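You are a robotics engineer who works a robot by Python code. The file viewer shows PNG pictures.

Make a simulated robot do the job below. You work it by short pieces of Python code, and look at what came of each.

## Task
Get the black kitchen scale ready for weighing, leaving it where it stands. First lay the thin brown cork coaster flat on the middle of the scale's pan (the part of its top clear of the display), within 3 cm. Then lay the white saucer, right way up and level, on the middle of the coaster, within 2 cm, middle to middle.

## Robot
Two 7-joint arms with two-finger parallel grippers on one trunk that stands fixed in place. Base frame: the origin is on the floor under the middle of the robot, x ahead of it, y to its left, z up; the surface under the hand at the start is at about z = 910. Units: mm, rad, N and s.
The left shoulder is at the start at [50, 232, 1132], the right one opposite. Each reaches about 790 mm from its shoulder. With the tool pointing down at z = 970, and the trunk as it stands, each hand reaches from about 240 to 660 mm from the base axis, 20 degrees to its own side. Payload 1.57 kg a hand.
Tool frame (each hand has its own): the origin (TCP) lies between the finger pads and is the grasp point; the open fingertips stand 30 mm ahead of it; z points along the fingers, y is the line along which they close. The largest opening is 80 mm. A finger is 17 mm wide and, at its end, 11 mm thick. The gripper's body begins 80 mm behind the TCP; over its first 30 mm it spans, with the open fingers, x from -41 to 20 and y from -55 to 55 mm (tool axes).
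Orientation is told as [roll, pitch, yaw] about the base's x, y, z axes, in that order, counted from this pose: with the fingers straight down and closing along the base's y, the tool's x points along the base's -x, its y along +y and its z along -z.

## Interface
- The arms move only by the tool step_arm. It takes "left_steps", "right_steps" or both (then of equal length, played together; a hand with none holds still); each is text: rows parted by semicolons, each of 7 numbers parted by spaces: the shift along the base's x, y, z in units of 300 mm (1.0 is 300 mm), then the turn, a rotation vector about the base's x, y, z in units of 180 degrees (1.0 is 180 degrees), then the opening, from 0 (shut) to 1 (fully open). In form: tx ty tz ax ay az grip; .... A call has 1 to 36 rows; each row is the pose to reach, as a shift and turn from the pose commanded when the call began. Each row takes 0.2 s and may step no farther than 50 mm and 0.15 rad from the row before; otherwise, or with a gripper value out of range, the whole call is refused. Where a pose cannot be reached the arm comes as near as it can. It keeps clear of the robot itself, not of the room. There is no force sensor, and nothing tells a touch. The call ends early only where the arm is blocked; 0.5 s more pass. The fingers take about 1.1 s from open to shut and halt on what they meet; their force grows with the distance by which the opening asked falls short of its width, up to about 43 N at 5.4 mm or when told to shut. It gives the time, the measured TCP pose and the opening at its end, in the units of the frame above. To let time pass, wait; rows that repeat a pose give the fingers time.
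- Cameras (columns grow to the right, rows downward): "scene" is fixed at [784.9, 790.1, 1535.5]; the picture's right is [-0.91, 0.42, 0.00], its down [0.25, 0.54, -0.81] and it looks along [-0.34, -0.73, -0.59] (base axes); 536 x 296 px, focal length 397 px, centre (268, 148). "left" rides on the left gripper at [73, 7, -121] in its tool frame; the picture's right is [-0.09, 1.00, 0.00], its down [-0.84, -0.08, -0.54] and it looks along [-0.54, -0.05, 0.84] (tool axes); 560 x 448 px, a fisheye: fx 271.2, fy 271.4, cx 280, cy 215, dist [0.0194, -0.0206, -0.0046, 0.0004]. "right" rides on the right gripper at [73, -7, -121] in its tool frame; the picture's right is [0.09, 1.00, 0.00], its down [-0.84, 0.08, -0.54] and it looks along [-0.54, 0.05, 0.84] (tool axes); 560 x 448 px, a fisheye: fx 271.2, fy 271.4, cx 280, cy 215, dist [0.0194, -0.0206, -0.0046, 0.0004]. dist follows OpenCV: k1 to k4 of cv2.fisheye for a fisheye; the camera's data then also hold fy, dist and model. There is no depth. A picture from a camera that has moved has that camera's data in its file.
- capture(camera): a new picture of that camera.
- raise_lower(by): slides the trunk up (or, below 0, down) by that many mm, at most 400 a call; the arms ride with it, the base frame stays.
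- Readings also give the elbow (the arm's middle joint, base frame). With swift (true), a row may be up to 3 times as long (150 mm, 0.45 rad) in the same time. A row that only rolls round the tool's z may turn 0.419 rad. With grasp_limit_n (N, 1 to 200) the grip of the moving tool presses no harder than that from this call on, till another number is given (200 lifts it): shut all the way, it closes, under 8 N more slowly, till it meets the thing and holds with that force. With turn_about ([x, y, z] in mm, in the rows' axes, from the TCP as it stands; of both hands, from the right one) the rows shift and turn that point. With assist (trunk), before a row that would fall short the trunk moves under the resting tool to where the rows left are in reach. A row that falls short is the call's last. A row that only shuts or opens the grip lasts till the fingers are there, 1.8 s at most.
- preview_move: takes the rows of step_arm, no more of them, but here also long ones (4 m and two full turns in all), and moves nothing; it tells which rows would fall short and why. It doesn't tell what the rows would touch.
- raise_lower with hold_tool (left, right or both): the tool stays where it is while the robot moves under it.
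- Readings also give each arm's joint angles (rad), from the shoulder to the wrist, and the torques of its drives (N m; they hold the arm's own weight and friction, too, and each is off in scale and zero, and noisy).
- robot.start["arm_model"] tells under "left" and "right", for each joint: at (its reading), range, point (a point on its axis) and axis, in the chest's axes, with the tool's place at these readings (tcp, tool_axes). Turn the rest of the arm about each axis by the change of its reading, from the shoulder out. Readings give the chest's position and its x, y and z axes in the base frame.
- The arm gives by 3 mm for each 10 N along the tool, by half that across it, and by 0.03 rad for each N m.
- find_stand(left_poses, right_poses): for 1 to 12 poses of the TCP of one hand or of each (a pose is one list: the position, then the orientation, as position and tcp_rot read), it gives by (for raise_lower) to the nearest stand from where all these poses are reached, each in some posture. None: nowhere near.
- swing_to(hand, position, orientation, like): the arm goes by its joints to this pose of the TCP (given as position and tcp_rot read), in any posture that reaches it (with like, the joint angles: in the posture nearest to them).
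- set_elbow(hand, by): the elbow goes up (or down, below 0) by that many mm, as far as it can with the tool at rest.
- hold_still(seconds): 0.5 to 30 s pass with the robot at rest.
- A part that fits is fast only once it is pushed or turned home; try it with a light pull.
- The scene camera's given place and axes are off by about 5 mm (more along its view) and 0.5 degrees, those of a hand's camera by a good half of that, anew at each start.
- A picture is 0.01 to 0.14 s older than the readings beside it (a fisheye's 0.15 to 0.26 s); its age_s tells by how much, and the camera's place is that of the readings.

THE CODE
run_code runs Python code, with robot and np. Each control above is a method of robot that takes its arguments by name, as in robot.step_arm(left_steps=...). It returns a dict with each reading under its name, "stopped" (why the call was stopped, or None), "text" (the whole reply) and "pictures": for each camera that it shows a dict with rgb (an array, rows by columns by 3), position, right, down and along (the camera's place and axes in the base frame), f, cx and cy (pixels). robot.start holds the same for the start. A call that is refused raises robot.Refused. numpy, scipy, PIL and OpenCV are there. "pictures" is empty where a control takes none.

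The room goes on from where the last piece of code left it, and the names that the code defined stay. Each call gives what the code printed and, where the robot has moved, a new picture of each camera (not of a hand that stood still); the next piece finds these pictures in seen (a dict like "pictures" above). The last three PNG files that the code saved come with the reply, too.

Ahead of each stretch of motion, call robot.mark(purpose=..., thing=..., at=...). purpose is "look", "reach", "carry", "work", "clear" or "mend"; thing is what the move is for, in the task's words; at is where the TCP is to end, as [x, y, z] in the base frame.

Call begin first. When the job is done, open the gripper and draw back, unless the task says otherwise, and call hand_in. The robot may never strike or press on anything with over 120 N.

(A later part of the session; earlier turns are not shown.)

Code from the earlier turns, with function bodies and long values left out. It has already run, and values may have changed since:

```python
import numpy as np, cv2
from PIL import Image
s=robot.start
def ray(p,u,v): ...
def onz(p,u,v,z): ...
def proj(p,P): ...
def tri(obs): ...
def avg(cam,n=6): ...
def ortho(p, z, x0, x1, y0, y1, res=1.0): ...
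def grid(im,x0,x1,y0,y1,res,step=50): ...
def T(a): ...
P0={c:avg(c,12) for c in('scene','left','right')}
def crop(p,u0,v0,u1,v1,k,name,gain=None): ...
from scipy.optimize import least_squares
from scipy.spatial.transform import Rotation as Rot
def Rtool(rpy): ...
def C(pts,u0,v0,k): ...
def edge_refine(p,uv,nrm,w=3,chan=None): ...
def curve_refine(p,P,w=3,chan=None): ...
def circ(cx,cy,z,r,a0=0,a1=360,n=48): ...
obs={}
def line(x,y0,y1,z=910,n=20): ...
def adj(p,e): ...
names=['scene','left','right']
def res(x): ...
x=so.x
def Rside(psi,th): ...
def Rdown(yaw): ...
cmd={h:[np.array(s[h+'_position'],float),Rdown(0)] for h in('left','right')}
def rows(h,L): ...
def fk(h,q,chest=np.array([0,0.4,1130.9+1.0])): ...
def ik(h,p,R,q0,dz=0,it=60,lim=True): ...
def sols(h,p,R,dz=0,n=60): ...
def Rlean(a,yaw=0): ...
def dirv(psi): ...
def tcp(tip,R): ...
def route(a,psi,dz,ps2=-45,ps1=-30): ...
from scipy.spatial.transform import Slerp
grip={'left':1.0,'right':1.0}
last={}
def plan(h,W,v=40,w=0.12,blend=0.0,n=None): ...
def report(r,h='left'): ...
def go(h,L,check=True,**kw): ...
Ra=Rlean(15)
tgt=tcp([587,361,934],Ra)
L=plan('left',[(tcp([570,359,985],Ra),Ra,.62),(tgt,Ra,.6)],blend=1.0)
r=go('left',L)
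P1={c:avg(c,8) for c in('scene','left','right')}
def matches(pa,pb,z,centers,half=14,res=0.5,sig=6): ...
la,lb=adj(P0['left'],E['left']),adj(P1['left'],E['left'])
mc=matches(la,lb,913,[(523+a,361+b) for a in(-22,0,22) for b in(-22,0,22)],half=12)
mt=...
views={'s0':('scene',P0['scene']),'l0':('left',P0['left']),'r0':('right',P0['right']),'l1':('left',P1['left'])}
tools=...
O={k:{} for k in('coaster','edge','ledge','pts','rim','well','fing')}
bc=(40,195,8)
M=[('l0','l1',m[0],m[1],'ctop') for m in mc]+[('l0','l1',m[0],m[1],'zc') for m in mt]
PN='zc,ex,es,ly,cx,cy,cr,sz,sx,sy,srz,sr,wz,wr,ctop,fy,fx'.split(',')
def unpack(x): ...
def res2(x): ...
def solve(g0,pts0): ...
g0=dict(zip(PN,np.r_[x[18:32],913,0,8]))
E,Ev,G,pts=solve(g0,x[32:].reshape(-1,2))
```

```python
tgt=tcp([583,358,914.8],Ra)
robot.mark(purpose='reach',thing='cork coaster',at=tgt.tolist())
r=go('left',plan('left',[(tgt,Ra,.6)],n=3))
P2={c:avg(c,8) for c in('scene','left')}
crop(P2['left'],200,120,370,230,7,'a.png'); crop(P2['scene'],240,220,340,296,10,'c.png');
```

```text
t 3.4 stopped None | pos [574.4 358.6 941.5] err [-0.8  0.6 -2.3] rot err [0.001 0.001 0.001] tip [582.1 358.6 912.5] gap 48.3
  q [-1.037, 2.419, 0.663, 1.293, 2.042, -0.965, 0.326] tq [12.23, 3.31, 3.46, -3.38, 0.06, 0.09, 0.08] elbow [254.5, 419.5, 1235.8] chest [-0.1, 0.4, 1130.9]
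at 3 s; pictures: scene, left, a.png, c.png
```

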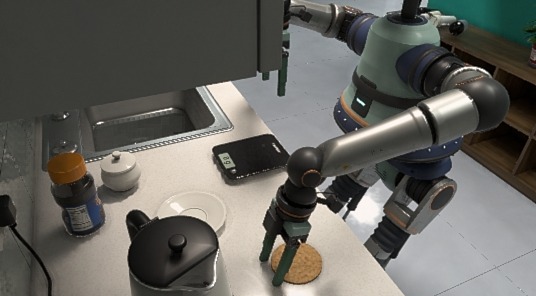

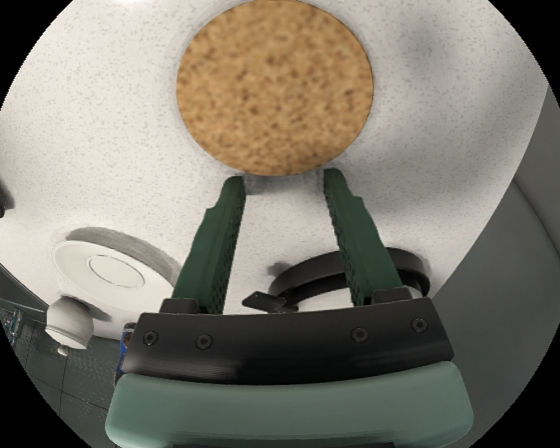

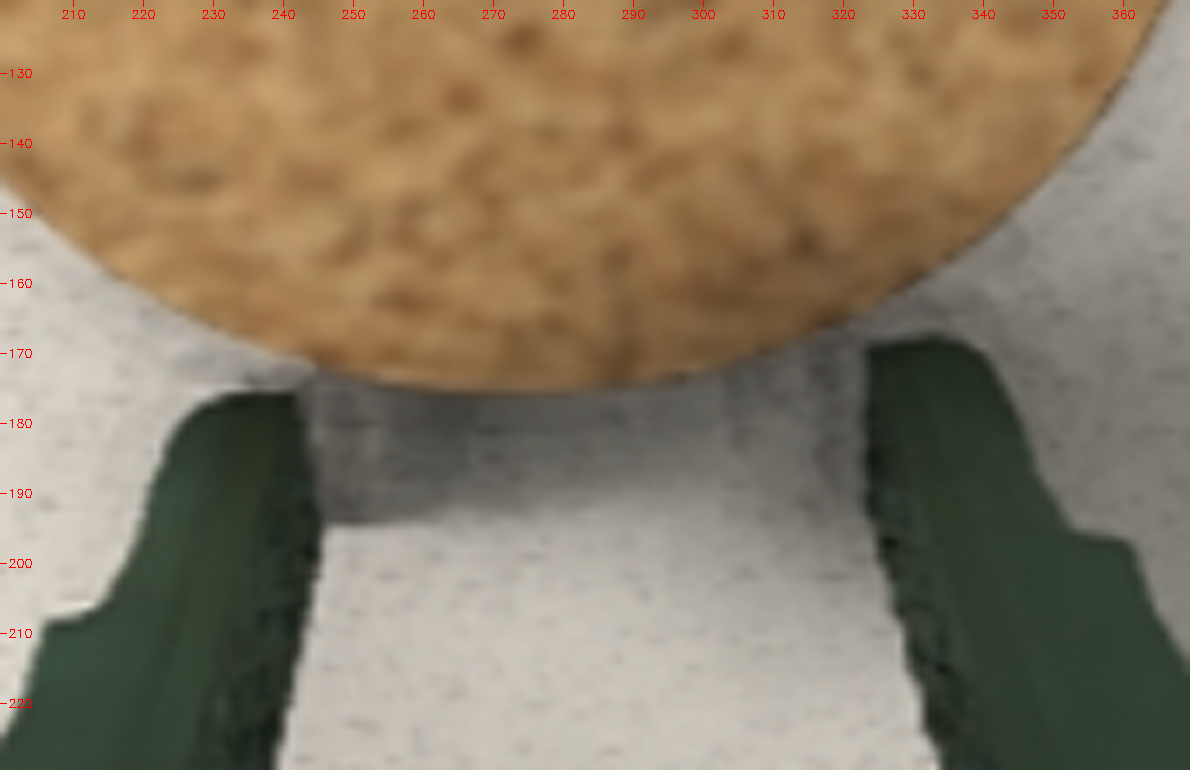

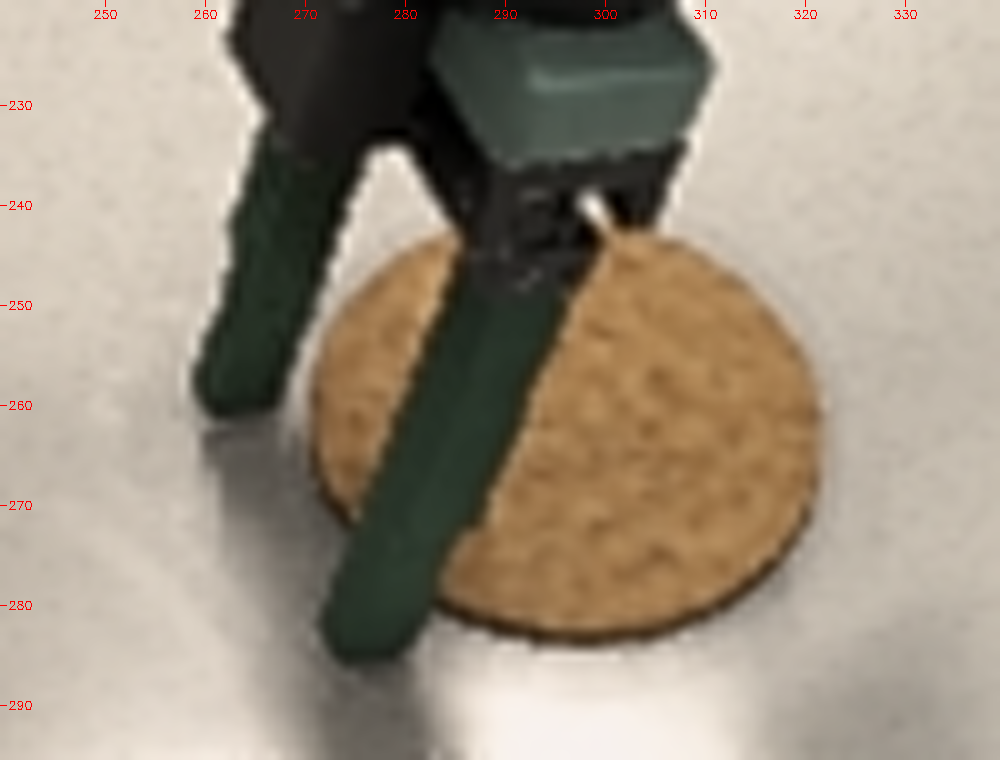

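```python
tgt=tcp([445.5,358,914.8],Ra)
robot.mark(purpose='work',thing='cork coaster',at=tgt.tolist())
r=go('left',plan('left',[(tgt,Ra,.6)],v=20))
P3={c:avg(c,8) for c in('scene','left','right')}
ims=[grid(ortho(adj(P3[c],E[c]),915,320,480,270,450,0.4),320,480,270,450,0.4,20) for c in names]
Image.fromarray(np.hstack(ims)).save('a.png')
```

```text
t 5.8 stopped None | pos [437.4 357.1 943.5] err [-0.3 -0.9 -0.3] rot err [0.001 0.001 0.001] tip [445.1 357.1 914.5] gap 48.3
  q [-0.581, 2.084, 0.38, 1.96, 1.717, -0.967, 0.651] tq [7.34, 6.74, 4.14, -2.43, 0.02, 0.02, 0.06] elbow [151.1, 483.8, 1249.0] chest [-0.1, 0.4, 1130.9]
at 6 s; pictures: scene, left, a.png
```

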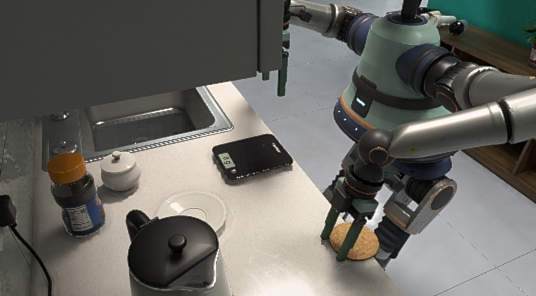

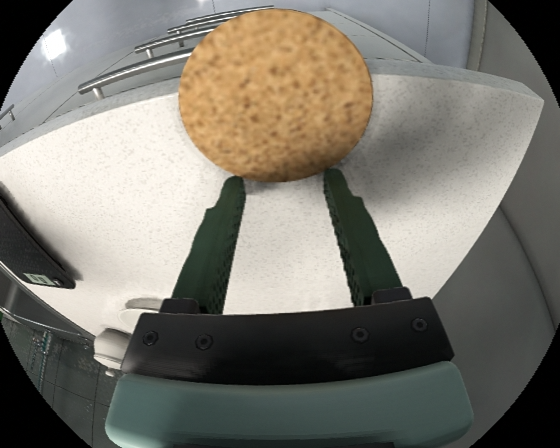

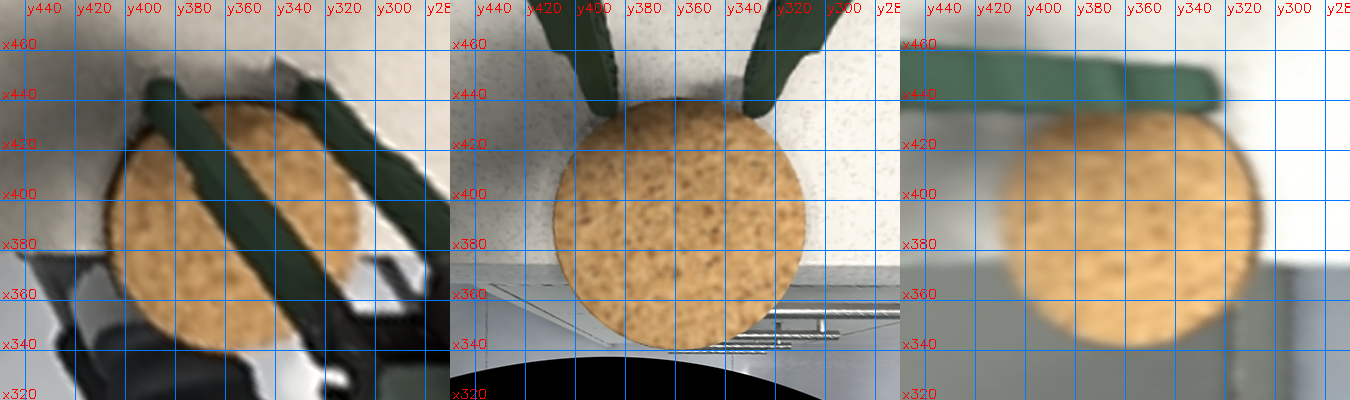

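```python
l3=adj(P3['left'],E['left']); l0=adj(P0['left'],E['left']); r0=adj(P0['right'],E['right'])
print('handle end',tri([(l0,166.5,91.5),(l3,79,89),(r0,337,77)]))
def tplan(h,W,**kw):
    keep=cmd[h]; cmd[h]=[keep[0]+30*keep[1][:,2],keep[1]]
    try: L=plan(h,W,**kw)
    finally: cmd[h]=keep
    return [(tcp(p,R),R,g) for p,R,g in L]
def mix(Ra_,Rb_,f): return Slerp([0,1],Rot.from_matrix([Ra_,Rb_]))(f).as_matrix()
def simq(L,q,dz=0):
    for p,R,g in L:
        q,e,pts=ik('left',p,R,q,dz); tip=p+30*R[:,2]
        low=min((tip+R@np.array([a,b*(g*40+11),0]))[2] for a in(-8.5,8.5) for b in(-1,1))
        print(tip.round(0),'low',round(low),q.round(2),round(e,3),pts[3].round(0))
psi=-37; d=dirv(psi); Rg=Rside(psi,0); cc=np.array([390.5,358,915.])
pre=cc-66*d
W=[([448,358,940],mix(Ra,Rg,.06),.55),([390,378,965],mix(Ra,Rg,.45),.45),(pre-8*d+[0,0,32],mix(Ra,Rg,.85),.4),(pre,Rg,.4)]
L=tplan('left',W,v=30,w=.135,blend=1.0); print(len(L)); simq(L,last['left_joint angles'])
print(robot.preview_move(left_steps=rows('left',L))['text'])
```

```text
handle end (array([377.998,  97.755, 720.054]), [19.1, 17.9, 17.0])
15
[447. 358. 927.] low 923 [-0.54  2.04  0.38  1.95  1.76 -0.99  0.62] 0.0 [ 138.  491. 1243.]
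[442. 360. 939.] low 932 [-0.45  1.93  0.36  1.96  1.78 -1.02  0.59] 0.0 [ 115.  506. 1223.]
[433. 363. 947.] low 936 [-0.3   1.75  0.31  1.98  1.76 -1.09  0.57] 0.0 [  86.  521. 1182.]
[422. 367. 951.] low 937 [-0.13  1.43  0.33  2.    1.65 -1.32  0.57] 0.0 [  64.  525. 1094.]
[411. 371. 956.] low 939 [-0.14  1.19  0.5   2.02  1.6  -1.47  0.55] 0.0 [  53.  509. 1030.]
[400. 375. 961.] low 941 [-0.2   1.05  0.65  2.02  1.62 -1.52  0.52] 0.0 [ 39. 494. 996.]
[389. 379. 963.] low 941 [-0.24  0.93  0.76  2.03  1.65 -1.54  0.5 ] 0.0 [ 25. 477. 969.]
[378. 383. 961.] low 938 [-0.28  0.82  0.84  2.02  1.69 -1.55  0.47] 0.0 [ 11. 458. 946.]
[367. 388. 958.] low 933 [-0.31  0.72  0.91  2.01  1.74 -1.56  0.44] 0.0 [ -2. 438. 926.]
[356. 392. 955.] low 928 [-0.33  0.62  0.97  1.98  1.79 -1.56  0.41] 0.0 [-13. 417. 910.]
[345. 397. 951.] low 924 [-0.34  0.53  1.01  1.96  1.85 -1.56  0.38] 0.0 [-23. 395. 897.]
[337. 400. 946.] low 918 [-0.35  0.44  1.04  1.92  1.9  -1.56  0.35] 0.0 [-29. 374. 885.]
[334. 400. 935.] low 908 [-0.34  0.36  1.04  1.88  1.93 -1.54  0.31] 0.0 [-31. 352. 874.]
[336. 399. 922.] low 895 [-0.33  0.29  1.03  1.83  1.96 -1.53  0.27] 0.0 [-29. 332. 865.]
[338. 398. 915.] low 888 [-0.32  0.25  1.02  1.81  1.97 -1.52  0.25] 0.0 [-27. 322. 861.]
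every row is in reach
at 6 s; pictures: scene
```

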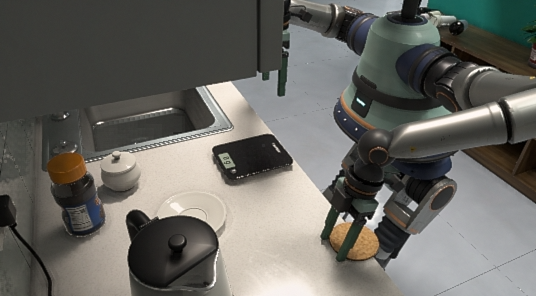

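```python
robot.mark(purpose='reach',thing='cork coaster',at=L[-1][0].tolist())
r=go('left',L)
P4={c:avg(c,8) for c in('scene','left','right')}
crop(P4['left'],150,60,420,300,4,'a.png'); crop(P4['scene'],310,190,440,296,8,'c.png');
```

```text
t 9.2 stopped None | pos [314.7 412.9 913.9] err [ 0.9 -2.9 -1.1] rot err [-0.003  0.002  0.004] tip [338.7 394.9 913.9] gap 32.1
  q [-0.346, 0.258, 0.993, 1.81, 1.993, -1.487, 0.239] tq [0.46, 6.41, 1.09, 3.82, 0.93, 0.2, 0.17] elbow [-35.0, 323.8, 866.2] chest [0.7, 0.7, 1132.9]
at 9 s; pictures: scene, left, a.png, c.png
```

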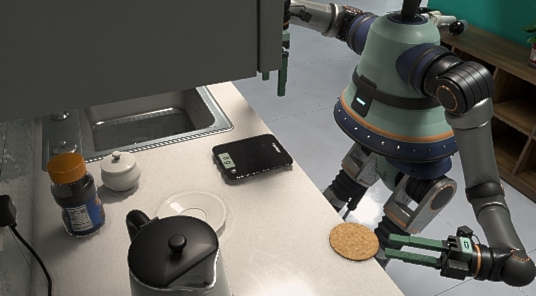

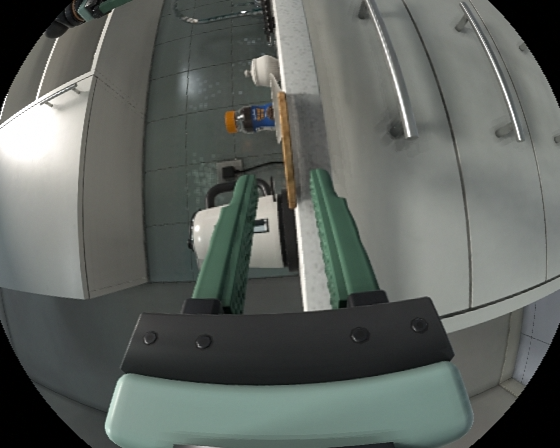

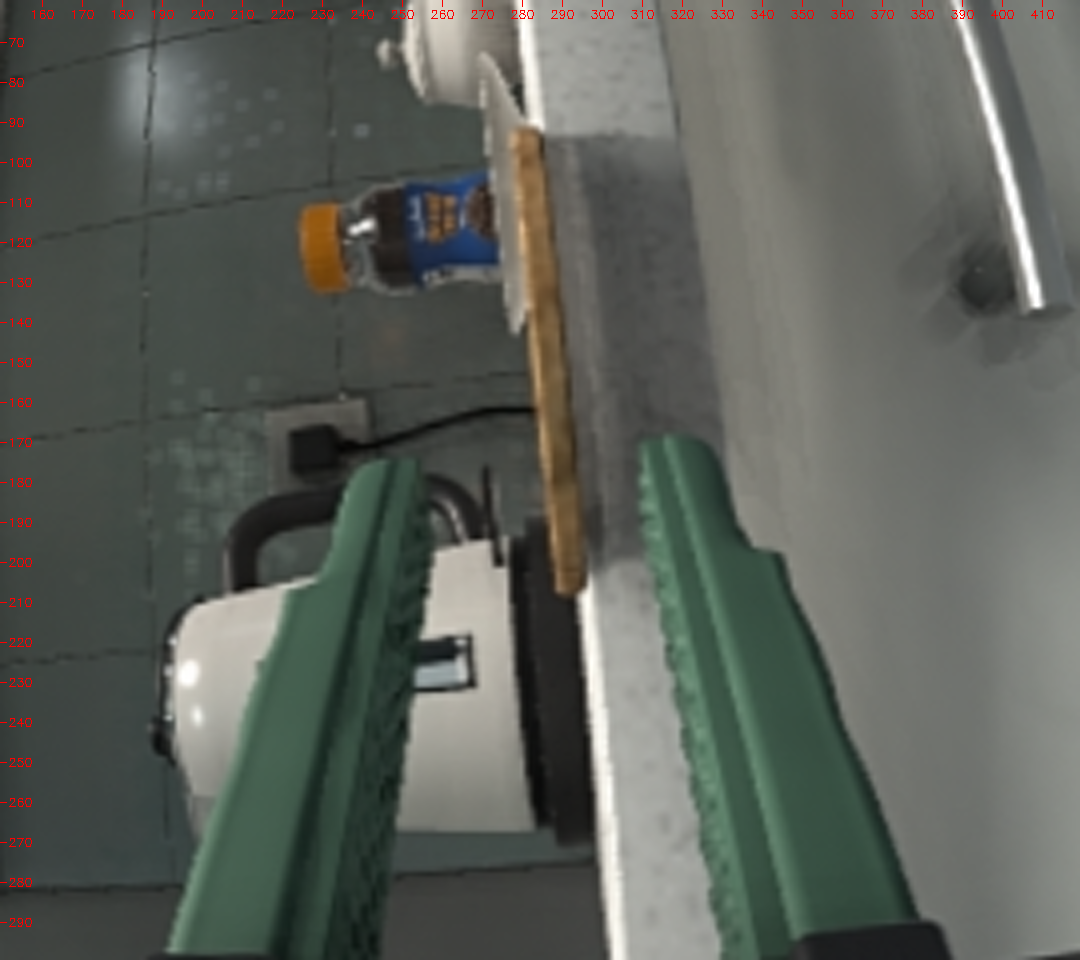

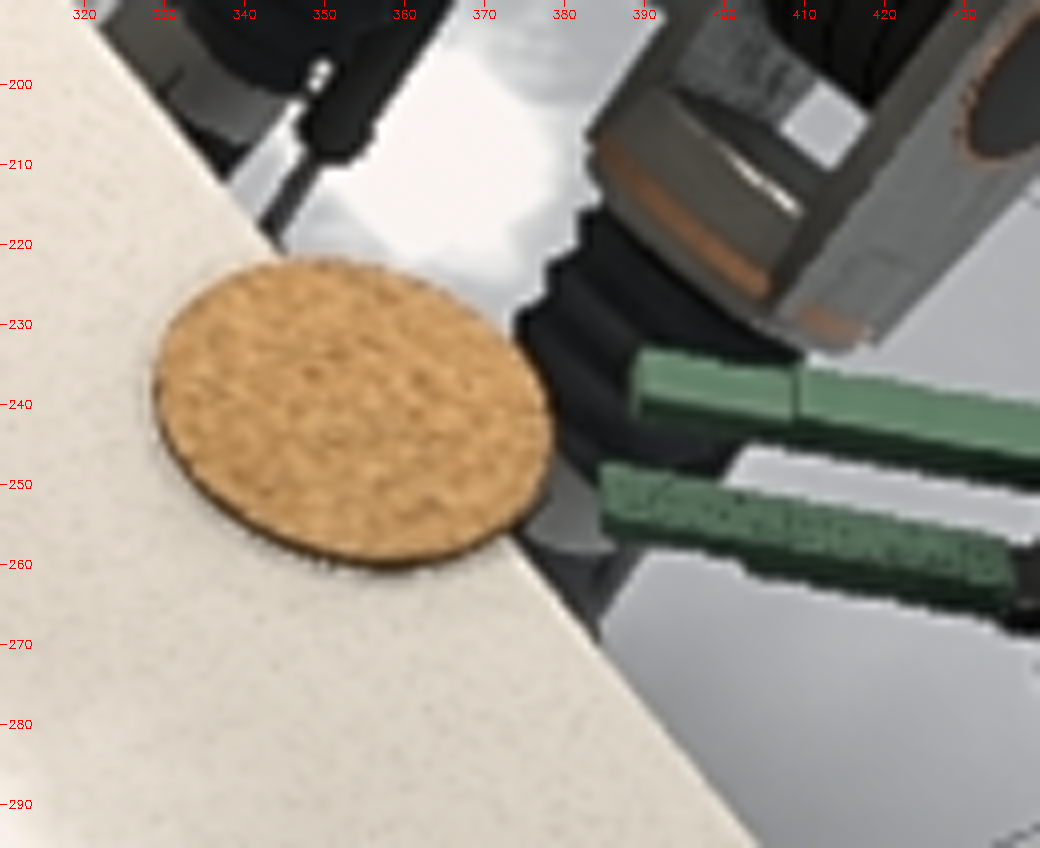

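```python
l4=adj(P4['left'],E['left']); print(l4['position'],P4['left']['position'])
t=np.array(last['left_position']); R=Rtool(last['left_tcp_rot'])
def fingerpts(t,R,gp): return np.array([[a,b*(gp/2+.7),30] for a in(8.5,-8.5) for b in(-1,1)])@R.T+t
print(proj(l4,fingerpts(t,R,32.1)).round(1))
def side(p,pts_xy,z0,z1,res=0.2):
    zs=np.arange(z1,z0,-res); n=len(pts_xy)
    X=np.c_[np.tile(pts_xy,(len(zs),1)),np.repeat(zs,n)]
    uv=proj(p,X).astype(np.float32); im=cv2.remap(p['rgb'],uv[:,0].reshape(len(zs),n),uv[:,1].reshape(len(zs),n),cv2.INTER_CUBIC)
    for z in range(int(np.ceil(z0/5)*5),int(z1),5):
        r_=int((z1-z)/res); im[r_,::6]=(255,0,0); cv2.putText(im,str(z),(2,r_),0,0.4,(255,0,0),1)
    return im
a=side(l4,circ(390.5,358,0,50.5,95,270,1000)[:,:2],885,935,.15)
b=side(l4,np.c_[np.full(1000,375.3),np.linspace(520,0,1000)],885,935,.15)
Image.fromarray(np.vstack([a,b])).save('a.png')
crop(P4['left'],240,0,320,150,9,'b.png');
```

```text
[170.607 428.454 910.115] [173.2 428.9 909.2]
[[259.2 170.9]
 [313.2 166.5]
 [262.7 194.8]
 [314.2 190.8]]
at 9 s; pictures: a.png, b.png
```

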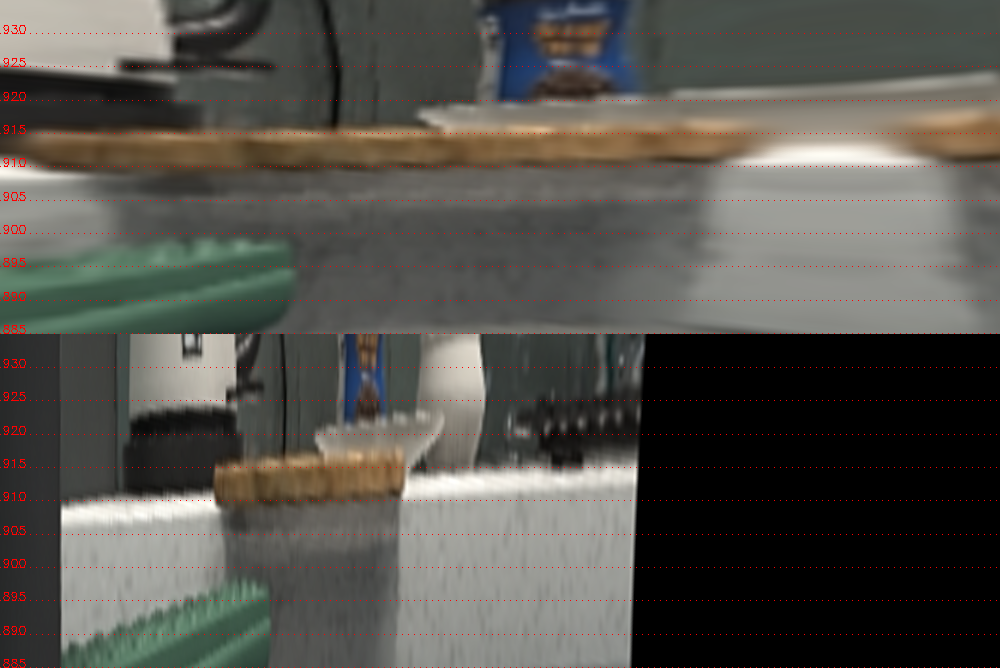

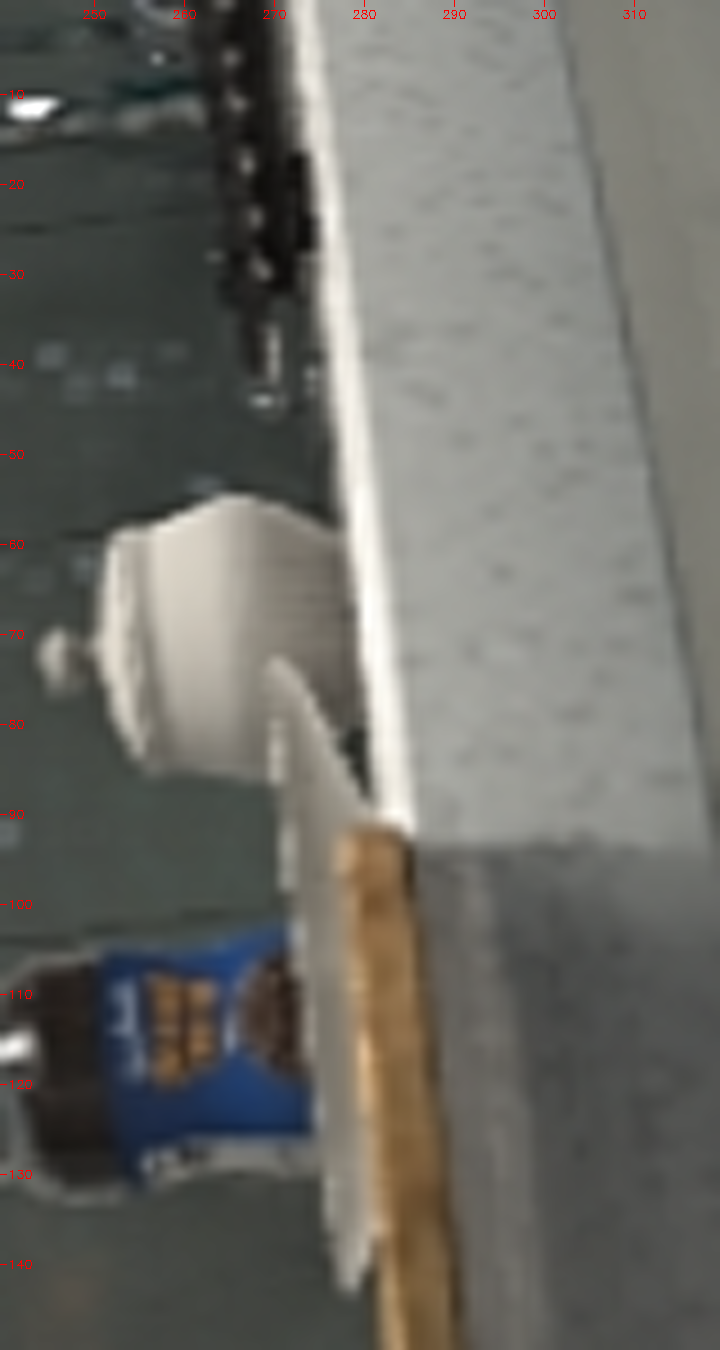

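```python
def now(h='left'):
    r=robot.capture(camera=h); report(r,h); return np.array(r[h+'_position']),Rtool(r[h+'_tcp_rot']),r[h+'_finger_gap']
t,R,gp=now()
P4['left']=avg('left',8); l4=adj(P4['left'],E['left']); print(l4['position'],P4['left']['position'],((P4['left']['position']-t)@R).round(1))
print(proj(l4,fingerpts(t,R,gp)).round(1))
a=side(l4,circ(390.5,358,0,50.5,95,270,1000)[:,:2],885,935,.15)
b=side(l4,np.c_[np.full(1000,375.3),np.linspace(520,0,1000)],885,935,.15)
Image.fromarray(np.vstack([a,b])).save('a.png')
```

```text
Traceback (most recent call last):
  File "code17", line 4, in <module>
    t,R,gp=now()
           ~~~^^
  File "code17", line 3, in now
    r=robot.capture(camera=h); report(r,h); return np.array(r[h+'_position']),Rtool(r[h+'_tcp_rot']),r[h+'_finger_gap']
                               ~~~~~~^^^^^
  File "code9", line 21, in report
    p=np.array(r[h+'_position']); R=Rtool(r[h+'_tcp_rot'])
               ~^^^^^^^^^^^^^^^
KeyError: 'left_position'
at 9 s; pictures: none, as the robot has not moved
```

```python
print(robot.capture(camera='left')['text'])
def camR(p): return np.stack([p['right'],p['down'],p['along']],1)
t1,R1,_=tools['l1']; Rc_t=R1.T@camR(P1['left']); pc_t=(P1['left']['position']-t1)@R1
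t0_,R0_,_=tools['l0']; print(pc_t,(P0['left']['position']-t0_)@R0_, Rot.from_matrix(Rc_t@(R0_.T@camR(P0['left'])).T).as_rotvec())
def tool_from_cam(p):
    R=Rot.from_matrix(camR(p)@Rc_t.T).as_matrix(); return p['position']-R@pc_t,R
for p in (r['pictures']['left'],seen['left'],P4['left']):
    t,R=tool_from_cam(p); print(p['position'],p['age_s'],t,Rot.from_matrix(R@cmd['left'][1].T).as_rotvec(),proj(adj(p,E['left']),fingerpts(t,R,32.1)).round(1).tolist())
crop(r['pictures']['left'],240,60,340,220,6,'b.png');
```

```text
taken
[  74.628    6.977 -123.238] [  73.785    7.226 -121.874] [ 0.001 -0.001 -0.001]
Traceback (most recent call last):
  File "code18", line 8, in <module>
    for p in (r['pictures']['left'],seen['left'],P4['left']):
              ~~~~~~~~~~~~~^^^^^^^^
KeyError: 'left'
at 9 s; pictures: none, as the robot has not moved
```

```python
pc_t=np.array([74.0,7.1,-122.3])
for p in (seen['left'],P4['left'],robot.capture(camera='left')['pictures']['left']):
    t,R=tool_from_cam(p); print(p['position'],p['age_s'],t,Rot.from_matrix(R@cmd['left'][1].T).as_rotvec(),proj(adj(p,E['left']),fingerpts(t,R,32.1)).round(1).tolist())
print(last.get('left_position'),last.get('left_tcp_rot'))
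```

```text
[173.2 428.9 909.2] 0.193 [315.427 414.67  916.457] [-0.003 -0.001  0.002] [[255.4, 174.2], [309.2, 169.7], [259.0, 197.9], [310.3, 193.8]]
[173.2 428.9 909.2] 0.193 [315.427 414.67  916.457] [-0.003 -0.001  0.002] [[255.4, 174.2], [309.2, 169.7], [259.0, 197.9], [310.3, 193.8]]
[173.2 428.9 909.2] 0.193 [315.427 414.67  916.457] [-0.003 -0.001  0.002] [[255.4, 174.2], [309.2, 169.7], [259.0, 197.9], [310.3, 193.8]]
[314.7, 412.9, 913.9] [-1.571, 0.003, 0.929]
at 9 s; pictures: none, as the robot has not moved
```

```python
def rest(h='left'):
    p=robot.capture(camera=h)['pictures'][h]; t,R=tool_from_cam(p)
    print('rest tcp',t.round(1),'err',(t-cmd[h][0]).round(1),'rot',Rot.from_matrix(R@cmd[h][1].T).as_rotvec().round(3),'tip',(t+30*R[:,2]).round(1)); return t,R
tipg=np.array([390.5,358,912.7])-34*d-np.array([1,-.6,0])
robot.mark(purpose='reach',thing='cork coaster',at=tcp(tipg,Rg).tolist())
L=tplan('left',[(tipg,Rg,.28)],n=4); L.append((L[-1][0],Rg,0.0))
r=go('left',L,grasp_limit_n=20); rest()
P5={c:avg(c,6) for c in('scene','left','right')}
crop(P5['left'],200,60,370,260,5,'a.png'); crop(P5['scene'],310,190,440,296,8,'c.png');
```

```text
t 11.6 stopped None | pos [336.7 397.2 914.6] err [-1.7  0.1  1.9] rot err [ 0.001 -0.005  0.005] tip [360.7 379.3 914.7] gap 4.9
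  q [-0.302, 0.246, 0.925, 1.829, 1.937, -1.431, 0.244] tq [1.09, 5.48, 0.98, 3.81, 0.79, 0.03, 0.1] elbow [-21.2, 317.1, 858.6] chest [0.7, 0.7, 1132.9]
rest tcp [338.9 397.1 913.6] err [0.5 0.  0.9] rot [ 0.003 -0.006  0.002] tip [362.9 379.1 913.7]
at 12 s; pictures: scene, left, a.png, c.png
```

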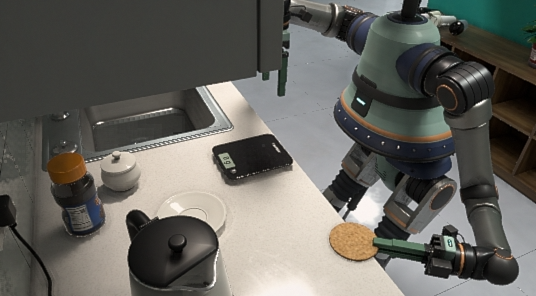

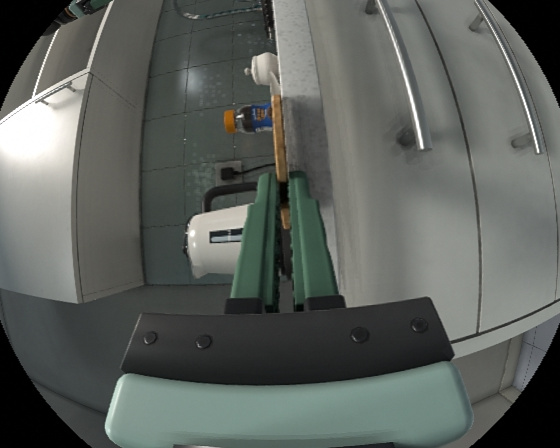

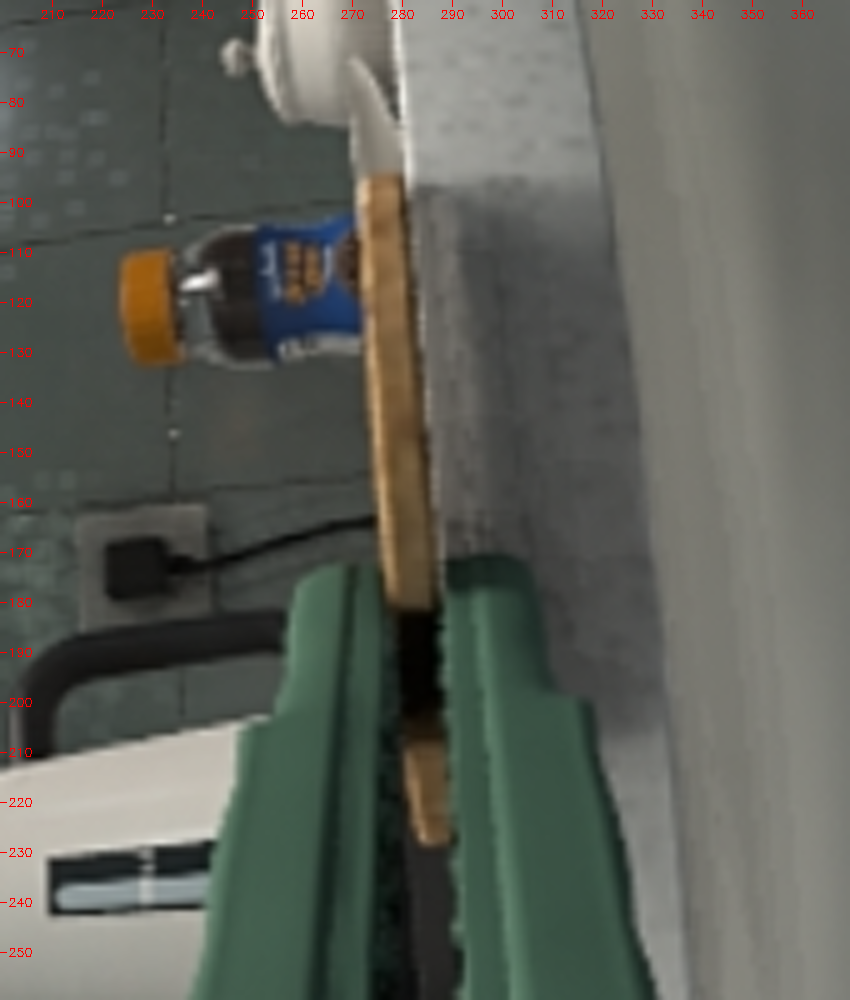

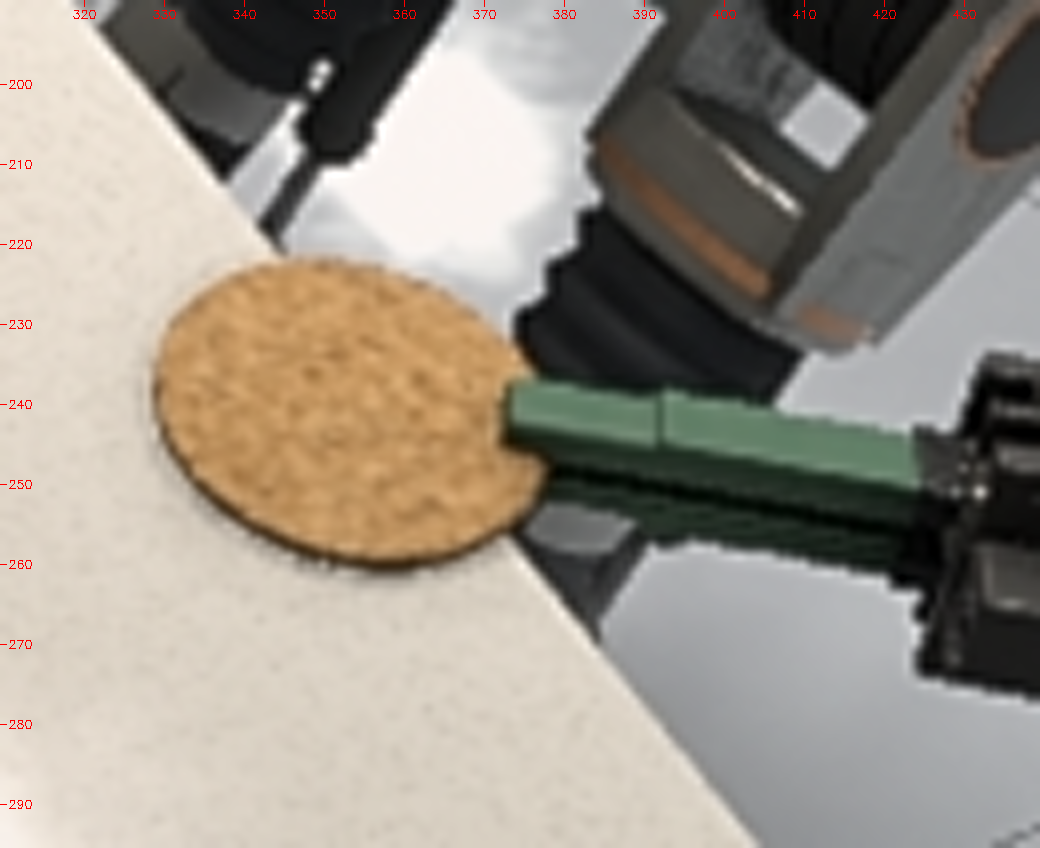

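```python
t,R=tool_from_cam(P4['left']); l4=adj(P4['left'],E['left'])
zz=np.arange(-90,45,.15); yy=np.arange(-50,50,.15); Z,Y=np.meshgrid(zz,yy)
uv=proj(l4,np.stack([np.full(Z.size,8.5),Y.ravel(),Z.ravel()],1)@R.T+t).astype(np.float32)
im=cv2.remap(P4['left']['rgb'],uv[:,0].reshape(Z.shape),uv[:,1].reshape(Z.shape),cv2.INTER_CUBIC)
for z in range(-80,45,10): c=int((z+90)/.15); im[::5,c]=(255,0,0); cv2.putText(im,str(z),(c,12),0,.4,(255,0,0),1)
for y in range(-40,50,10): c=int((y+50)/.15); im[c,::5]=(255,0,0); cv2.putText(im,str(y),(0,c),0,.4,(255,0,0),1)
Image.fromarray(im).save('a.png')
_res2=res2
def res2(x):
    g=unpack(x)[2]; return np.r_[_res2(x),(g['zc']-910.2)/0.4]
E,Ev,G,pts=solve(G,pts)
ims=[grid(ortho(adj(P0[c],E[c]),G['sz'],360,600,-80,130,0.4),360,600,-80,130,0.4,20) for c in ('left','right')]
Image.fromarray(np.hstack(ims)).save('b.png')
def route2(dz,th,ps1=-30,ps2=-45):
    lay=np.array([379.5,80,932.]); Rp=Rside(psi,th)
    Mv=[(tipg+[0,0,dz],Rg),(lay+[0,0,22],Rg),(lay,Rg),(lay-24*d,Rg),(lay-24*d+[0,0,12],Rp),(lay+52*d+[0,0,12],Rp),(lay+45*d+[0,0,40],Rp),
       (np.array([678,168,965])-100*dirv(ps1),Rside(ps1,28)),(np.array([678,168,922])-55*dirv(ps1),Rside(ps1,28)),(np.array([678,168,965])-55*dirv(ps1),Rside(ps1,28)),
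       (np.array([459,20,946])-55*dirv(ps2),Rside(ps2,28)),(np.array([459,20,960])-95*dirv(ps2),Rside(ps2,28))]
    return [(tcp(p,R)-[0,0,dz],R,0) for p,R in Mv]
for dz in(50,60,80,100):
    for th in(15,20,25):
        print(dz,th,robot.preview_move(left_steps=rows('left',route2(dz,th)))['text'][:200])
```

```text
rms 0.49767964063227854
[[-0.857 -7.738  1.042  0.009 -0.    -0.015]
 [-1.137 -1.094 -1.465  0.    -0.008  0.   ]
 [-2.399  0.728  5.832 -0.003 -0.003 -0.   ]]
zc 910.29+-0.4, ex 375.29+-1.5, es 0.00+-0.0, ly 549.99+-1.1, cx 523.93+-1.4, cy 357.38+-0.5, cr 50.60+-0.2, sz 929.91+-0.8, sx 678.96+-1.4, sy 168.35+-0.7, srz 930.02+-0.7, sr 74.67+-0.3, wz 915.79+-0.8, wr 32.93+-0.4, ctop 914.61+-0.7, fy 1.25+-0.2, fx 9.09+-1.1
[[558.3, -12.3], [532.7, -11.7], [533.6, 50.1], [559.1, 49.5], [546.6, 66.5], [407.5, 19.5]]
50 15 every row is in reach
50 20 left hand would fall short: row 5 (row 5: joint 4 at its end (1 is at the shoulder); short by 6.0 mm and 0.07 rad; another posture of the arm reaches the last pose; with assist the robot looks for a p
50 25 left hand would fall short: row 5, 6 (row 5: joint 4 at its end (1 is at the shoulder); short by 10.0 mm and 0.157 rad; another posture of the arm reaches the last pose; with assist the robot looks fo
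60 15 every row is in reach
60 20 every row is in reach
60 25 left hand would fall short: row 5 (row 5: joint 4 at its end (1 is at the shoulder); short by 8.0 mm and 0.14 rad; another posture of the arm reaches the last pose; with assist the robot looks for a p
80 15 every row is in reach
80 20 every row is in reach
80 25 every row is in reach
100 15 every row is in reach
100 20 every row is in reach
100 25 every row is in reach
at 12 s; pictures: scene, a.png, b.png
```

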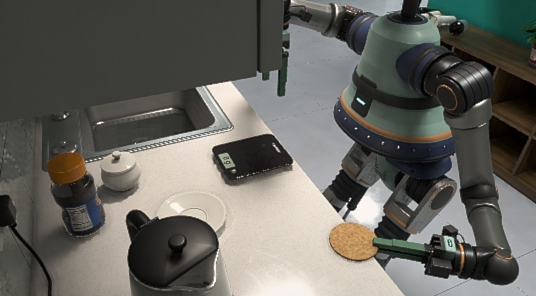

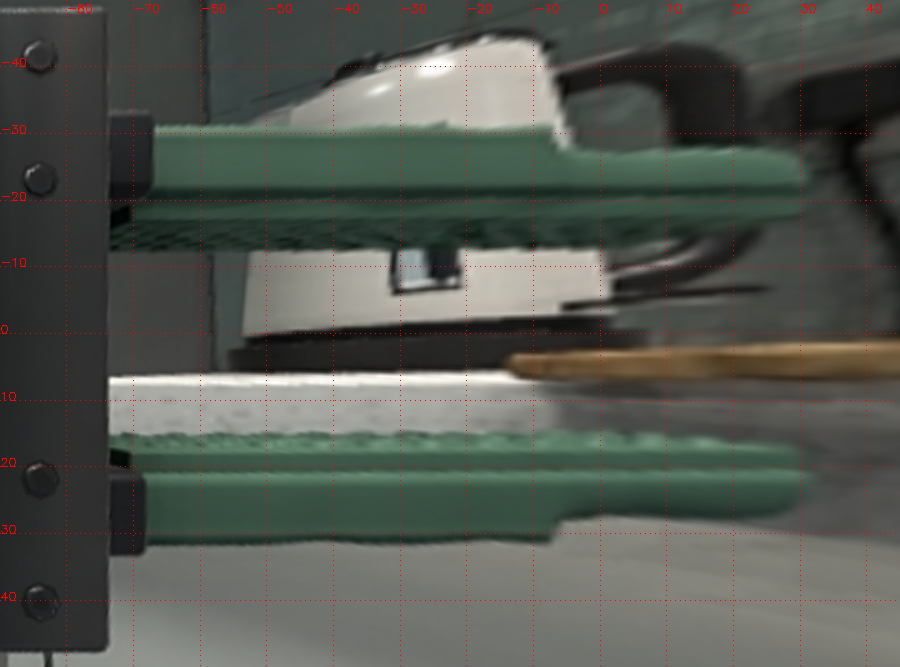

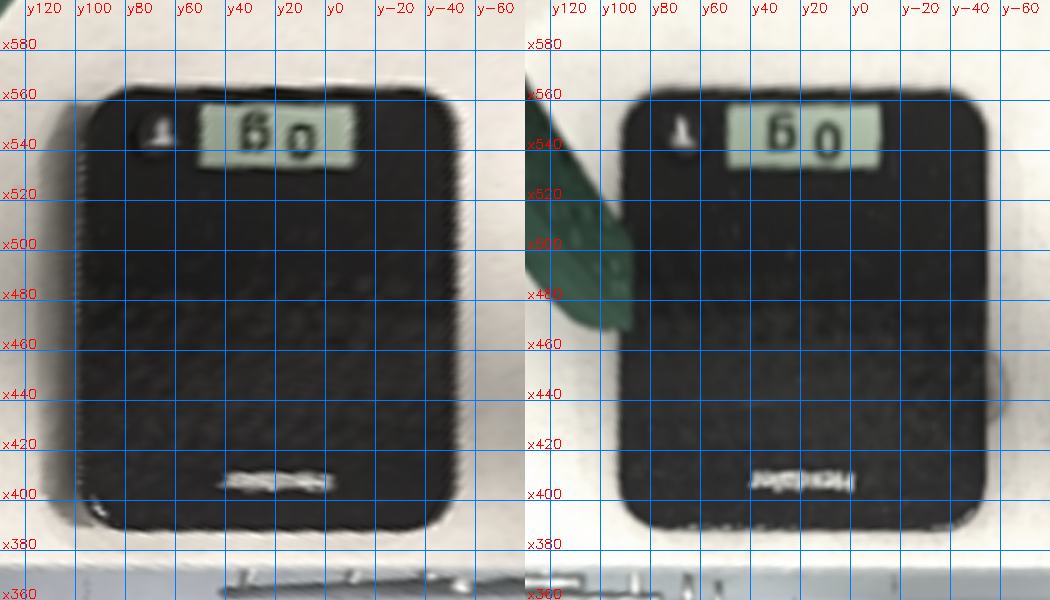

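```python
hov=np.array([378.5,80,944.])
robot.mark(purpose='carry',thing='cork coaster',at=tcp(hov,Rg).tolist())
r=robot.raise_lower(by=80)
for h in cmd: cmd[h][0]=cmd[h][0]+[0,0,80]
report(r); print(r['right_position'])
L=tplan('left',[([376,140,972],Rg,0),(hov,Rg,0)],v=40,blend=1.2)
r=go('left',L); t,R=rest()
P6={c:avg(c,6) for c in('scene','left','right')}
crop(P6['left'],200,40,370,260,5,'a.png'); crop(P6['scene'],200,110,360,210,7,'c.png'); crop(P6['right'],210,70,430,260,5,'b.png');
```

```text
t 13.2 stopped None | pos [339.  397.4 992.1] err [ 0.6  0.3 -0.6] rot err [ 0.001 -0.005  0.005] tip [363.  379.5 992.2] gap 4.9
  q [-0.305, 0.248, 0.925, 1.833, 1.941, -1.429, 0.246] tq [0.88, 6.6, 1.34, 4.29, 1.0, 0.21, 0.18] elbow [-22.8, 321.7, 939.3] chest [-0.6, 0.1, 1210.7]
[410.4, -8.7, 1202.0]
t 15.6 stopped None | pos [354.3  98.6 944.1] err [-0.2  0.5  0.1] rot err [ 0.001 -0.005  0.005] tip [378.3  80.7 944.2] gap 4.9
  q [-0.595, -0.024, -0.016, 2.194, 1.51, -0.644, 0.038] tq [0.07, -1.13, -1.69, 5.12, 0.72, -0.12, 0.1] elbow [-102.3, 223.2, 955.7] chest [-0.9, -0.0, 1210.7]
rest tcp [355.4  98.9 945.5] err [0.9 0.9 1.5] rot [ 0.002 -0.005  0.002] tip [379.4  80.9 945.7]
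at 16 s; pictures: scene, right, left, a.png, c.png, b.png
```

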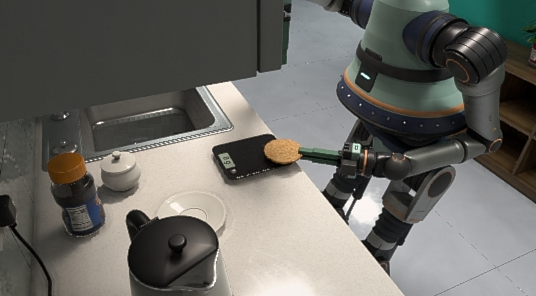

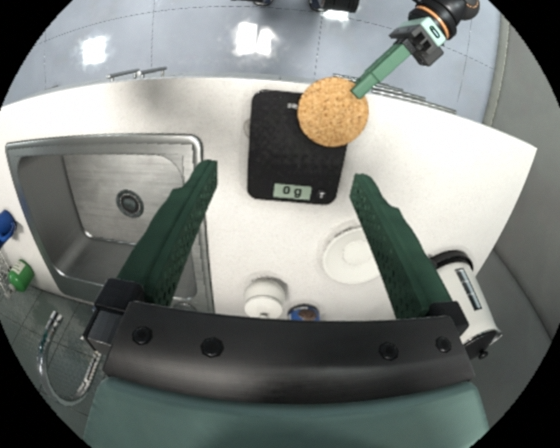

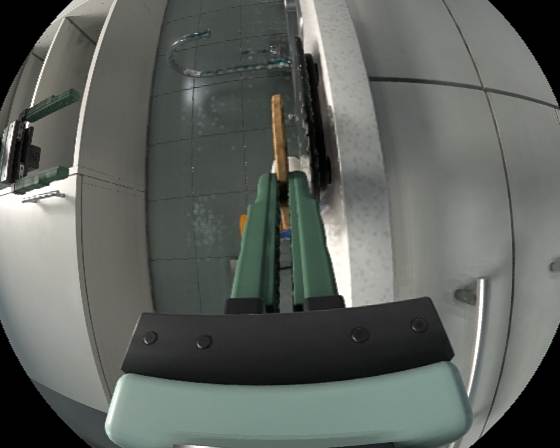

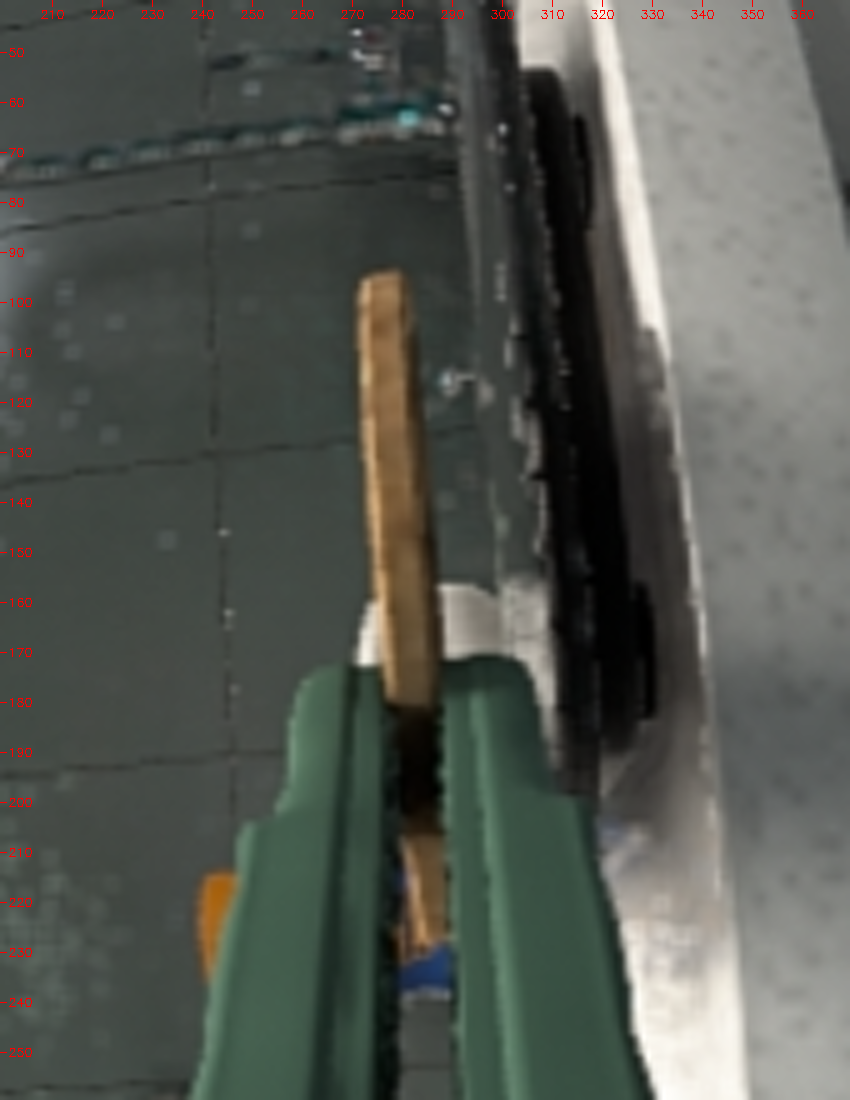

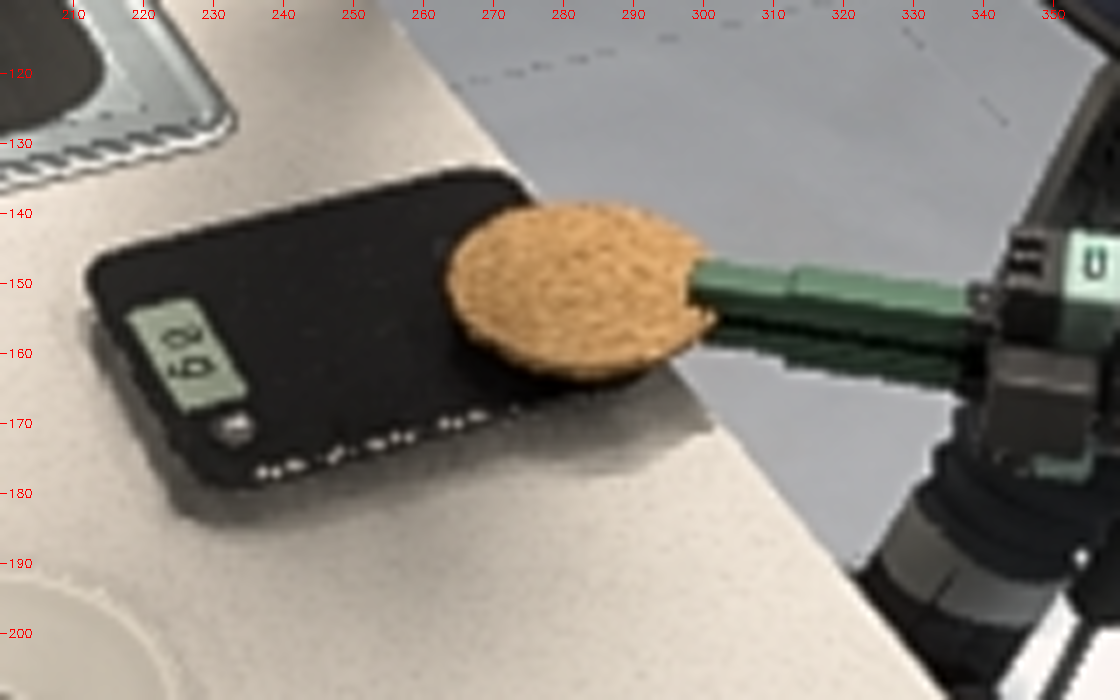

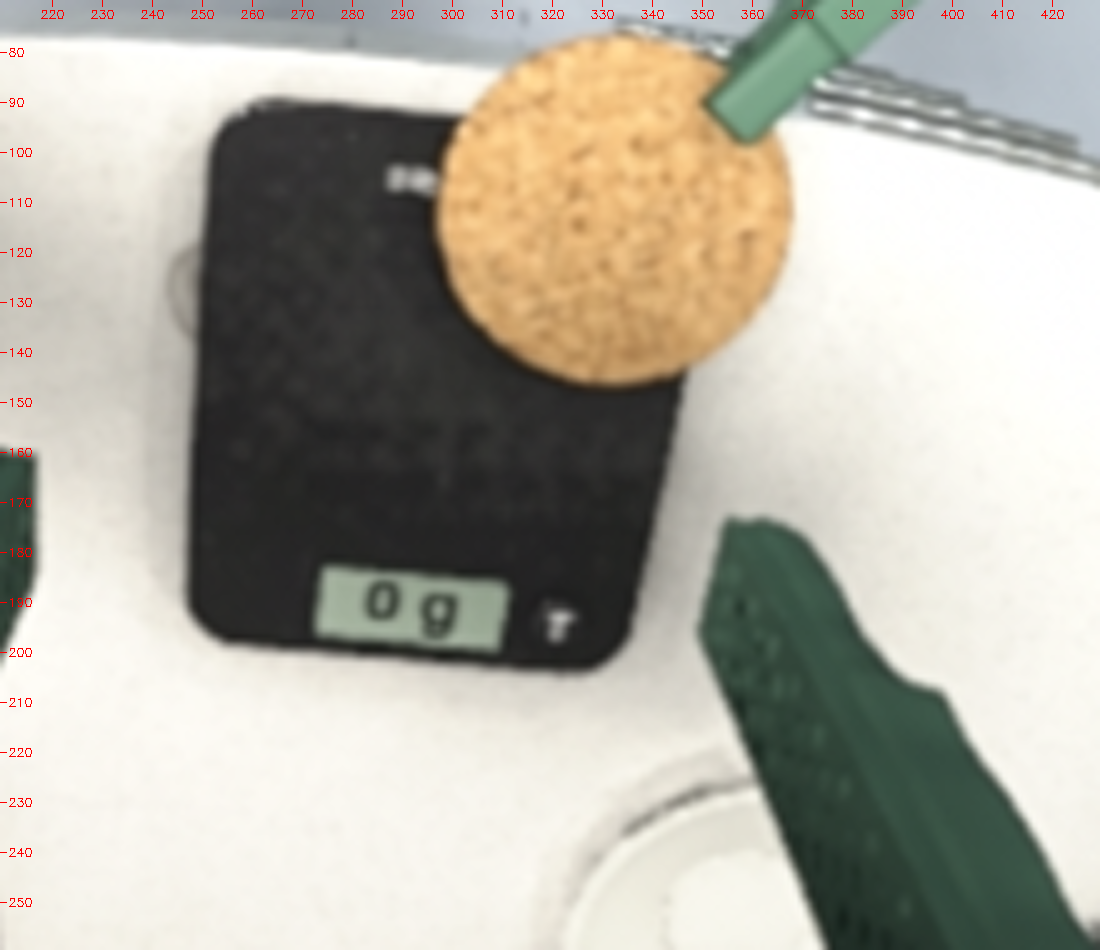

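```python
l6=adj(P6['left'],E['left']); r6=adj(P6['right'],E['right'])
b=side(l6,np.c_[np.full(1000,387.5),np.linspace(110,-80,1000)],900,955,.12)
b2=side(l6,np.c_[np.full(1000,375.3),np.linspace(200,-80,1000)],895,925,.12)
Image.fromarray(np.vstack([b,b2])).save('a.png')
ims=[grid(ortho(r6,z,330,580,-70,140,0.4),330,580,-70,140,0.4,20) for z in(929.9,948,958)]
Image.fromarray(np.hstack(ims)).save('b.png')
```

```text
Traceback (most recent call last):
  File "code23", line 4, in <module>
    b2=side(l6,np.c_[np.full(1000,375.3),np.linspace(200,-80,1000)],895,925,.12)
  File "code16", line 11, in side
    r_=int((z1-z)/res); im[r_,::6]=(255,0,0); cv2.putText(im,str(z),(2,r_),0,0.4,(255,0,0),1)
                        ~~^^^^^^^^
IndexError: index 250 is out of bounds for axis 0 with size 250
at 16 s; pictures: none, as the robot has not moved
```

```python
b=side(l6,np.c_[np.full(1000,387.5),np.linspace(110,-80,1000)],901,955,.12)
b2=side(l6,np.c_[np.full(1000,375.3),np.linspace(200,-80,1000)],896,925,.12)
Image.fromarray(np.vstack([b,b2])).save('a.png')
ims=[grid(ortho(r6,z,330,580,-70,140,0.4),330,580,-70,140,0.4,20) for z in(929.9,948,958)]
Image.fromarray(np.hstack(ims)).save('b.png')
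```

```text
at 16 s; pictures: a.png, b.png
```

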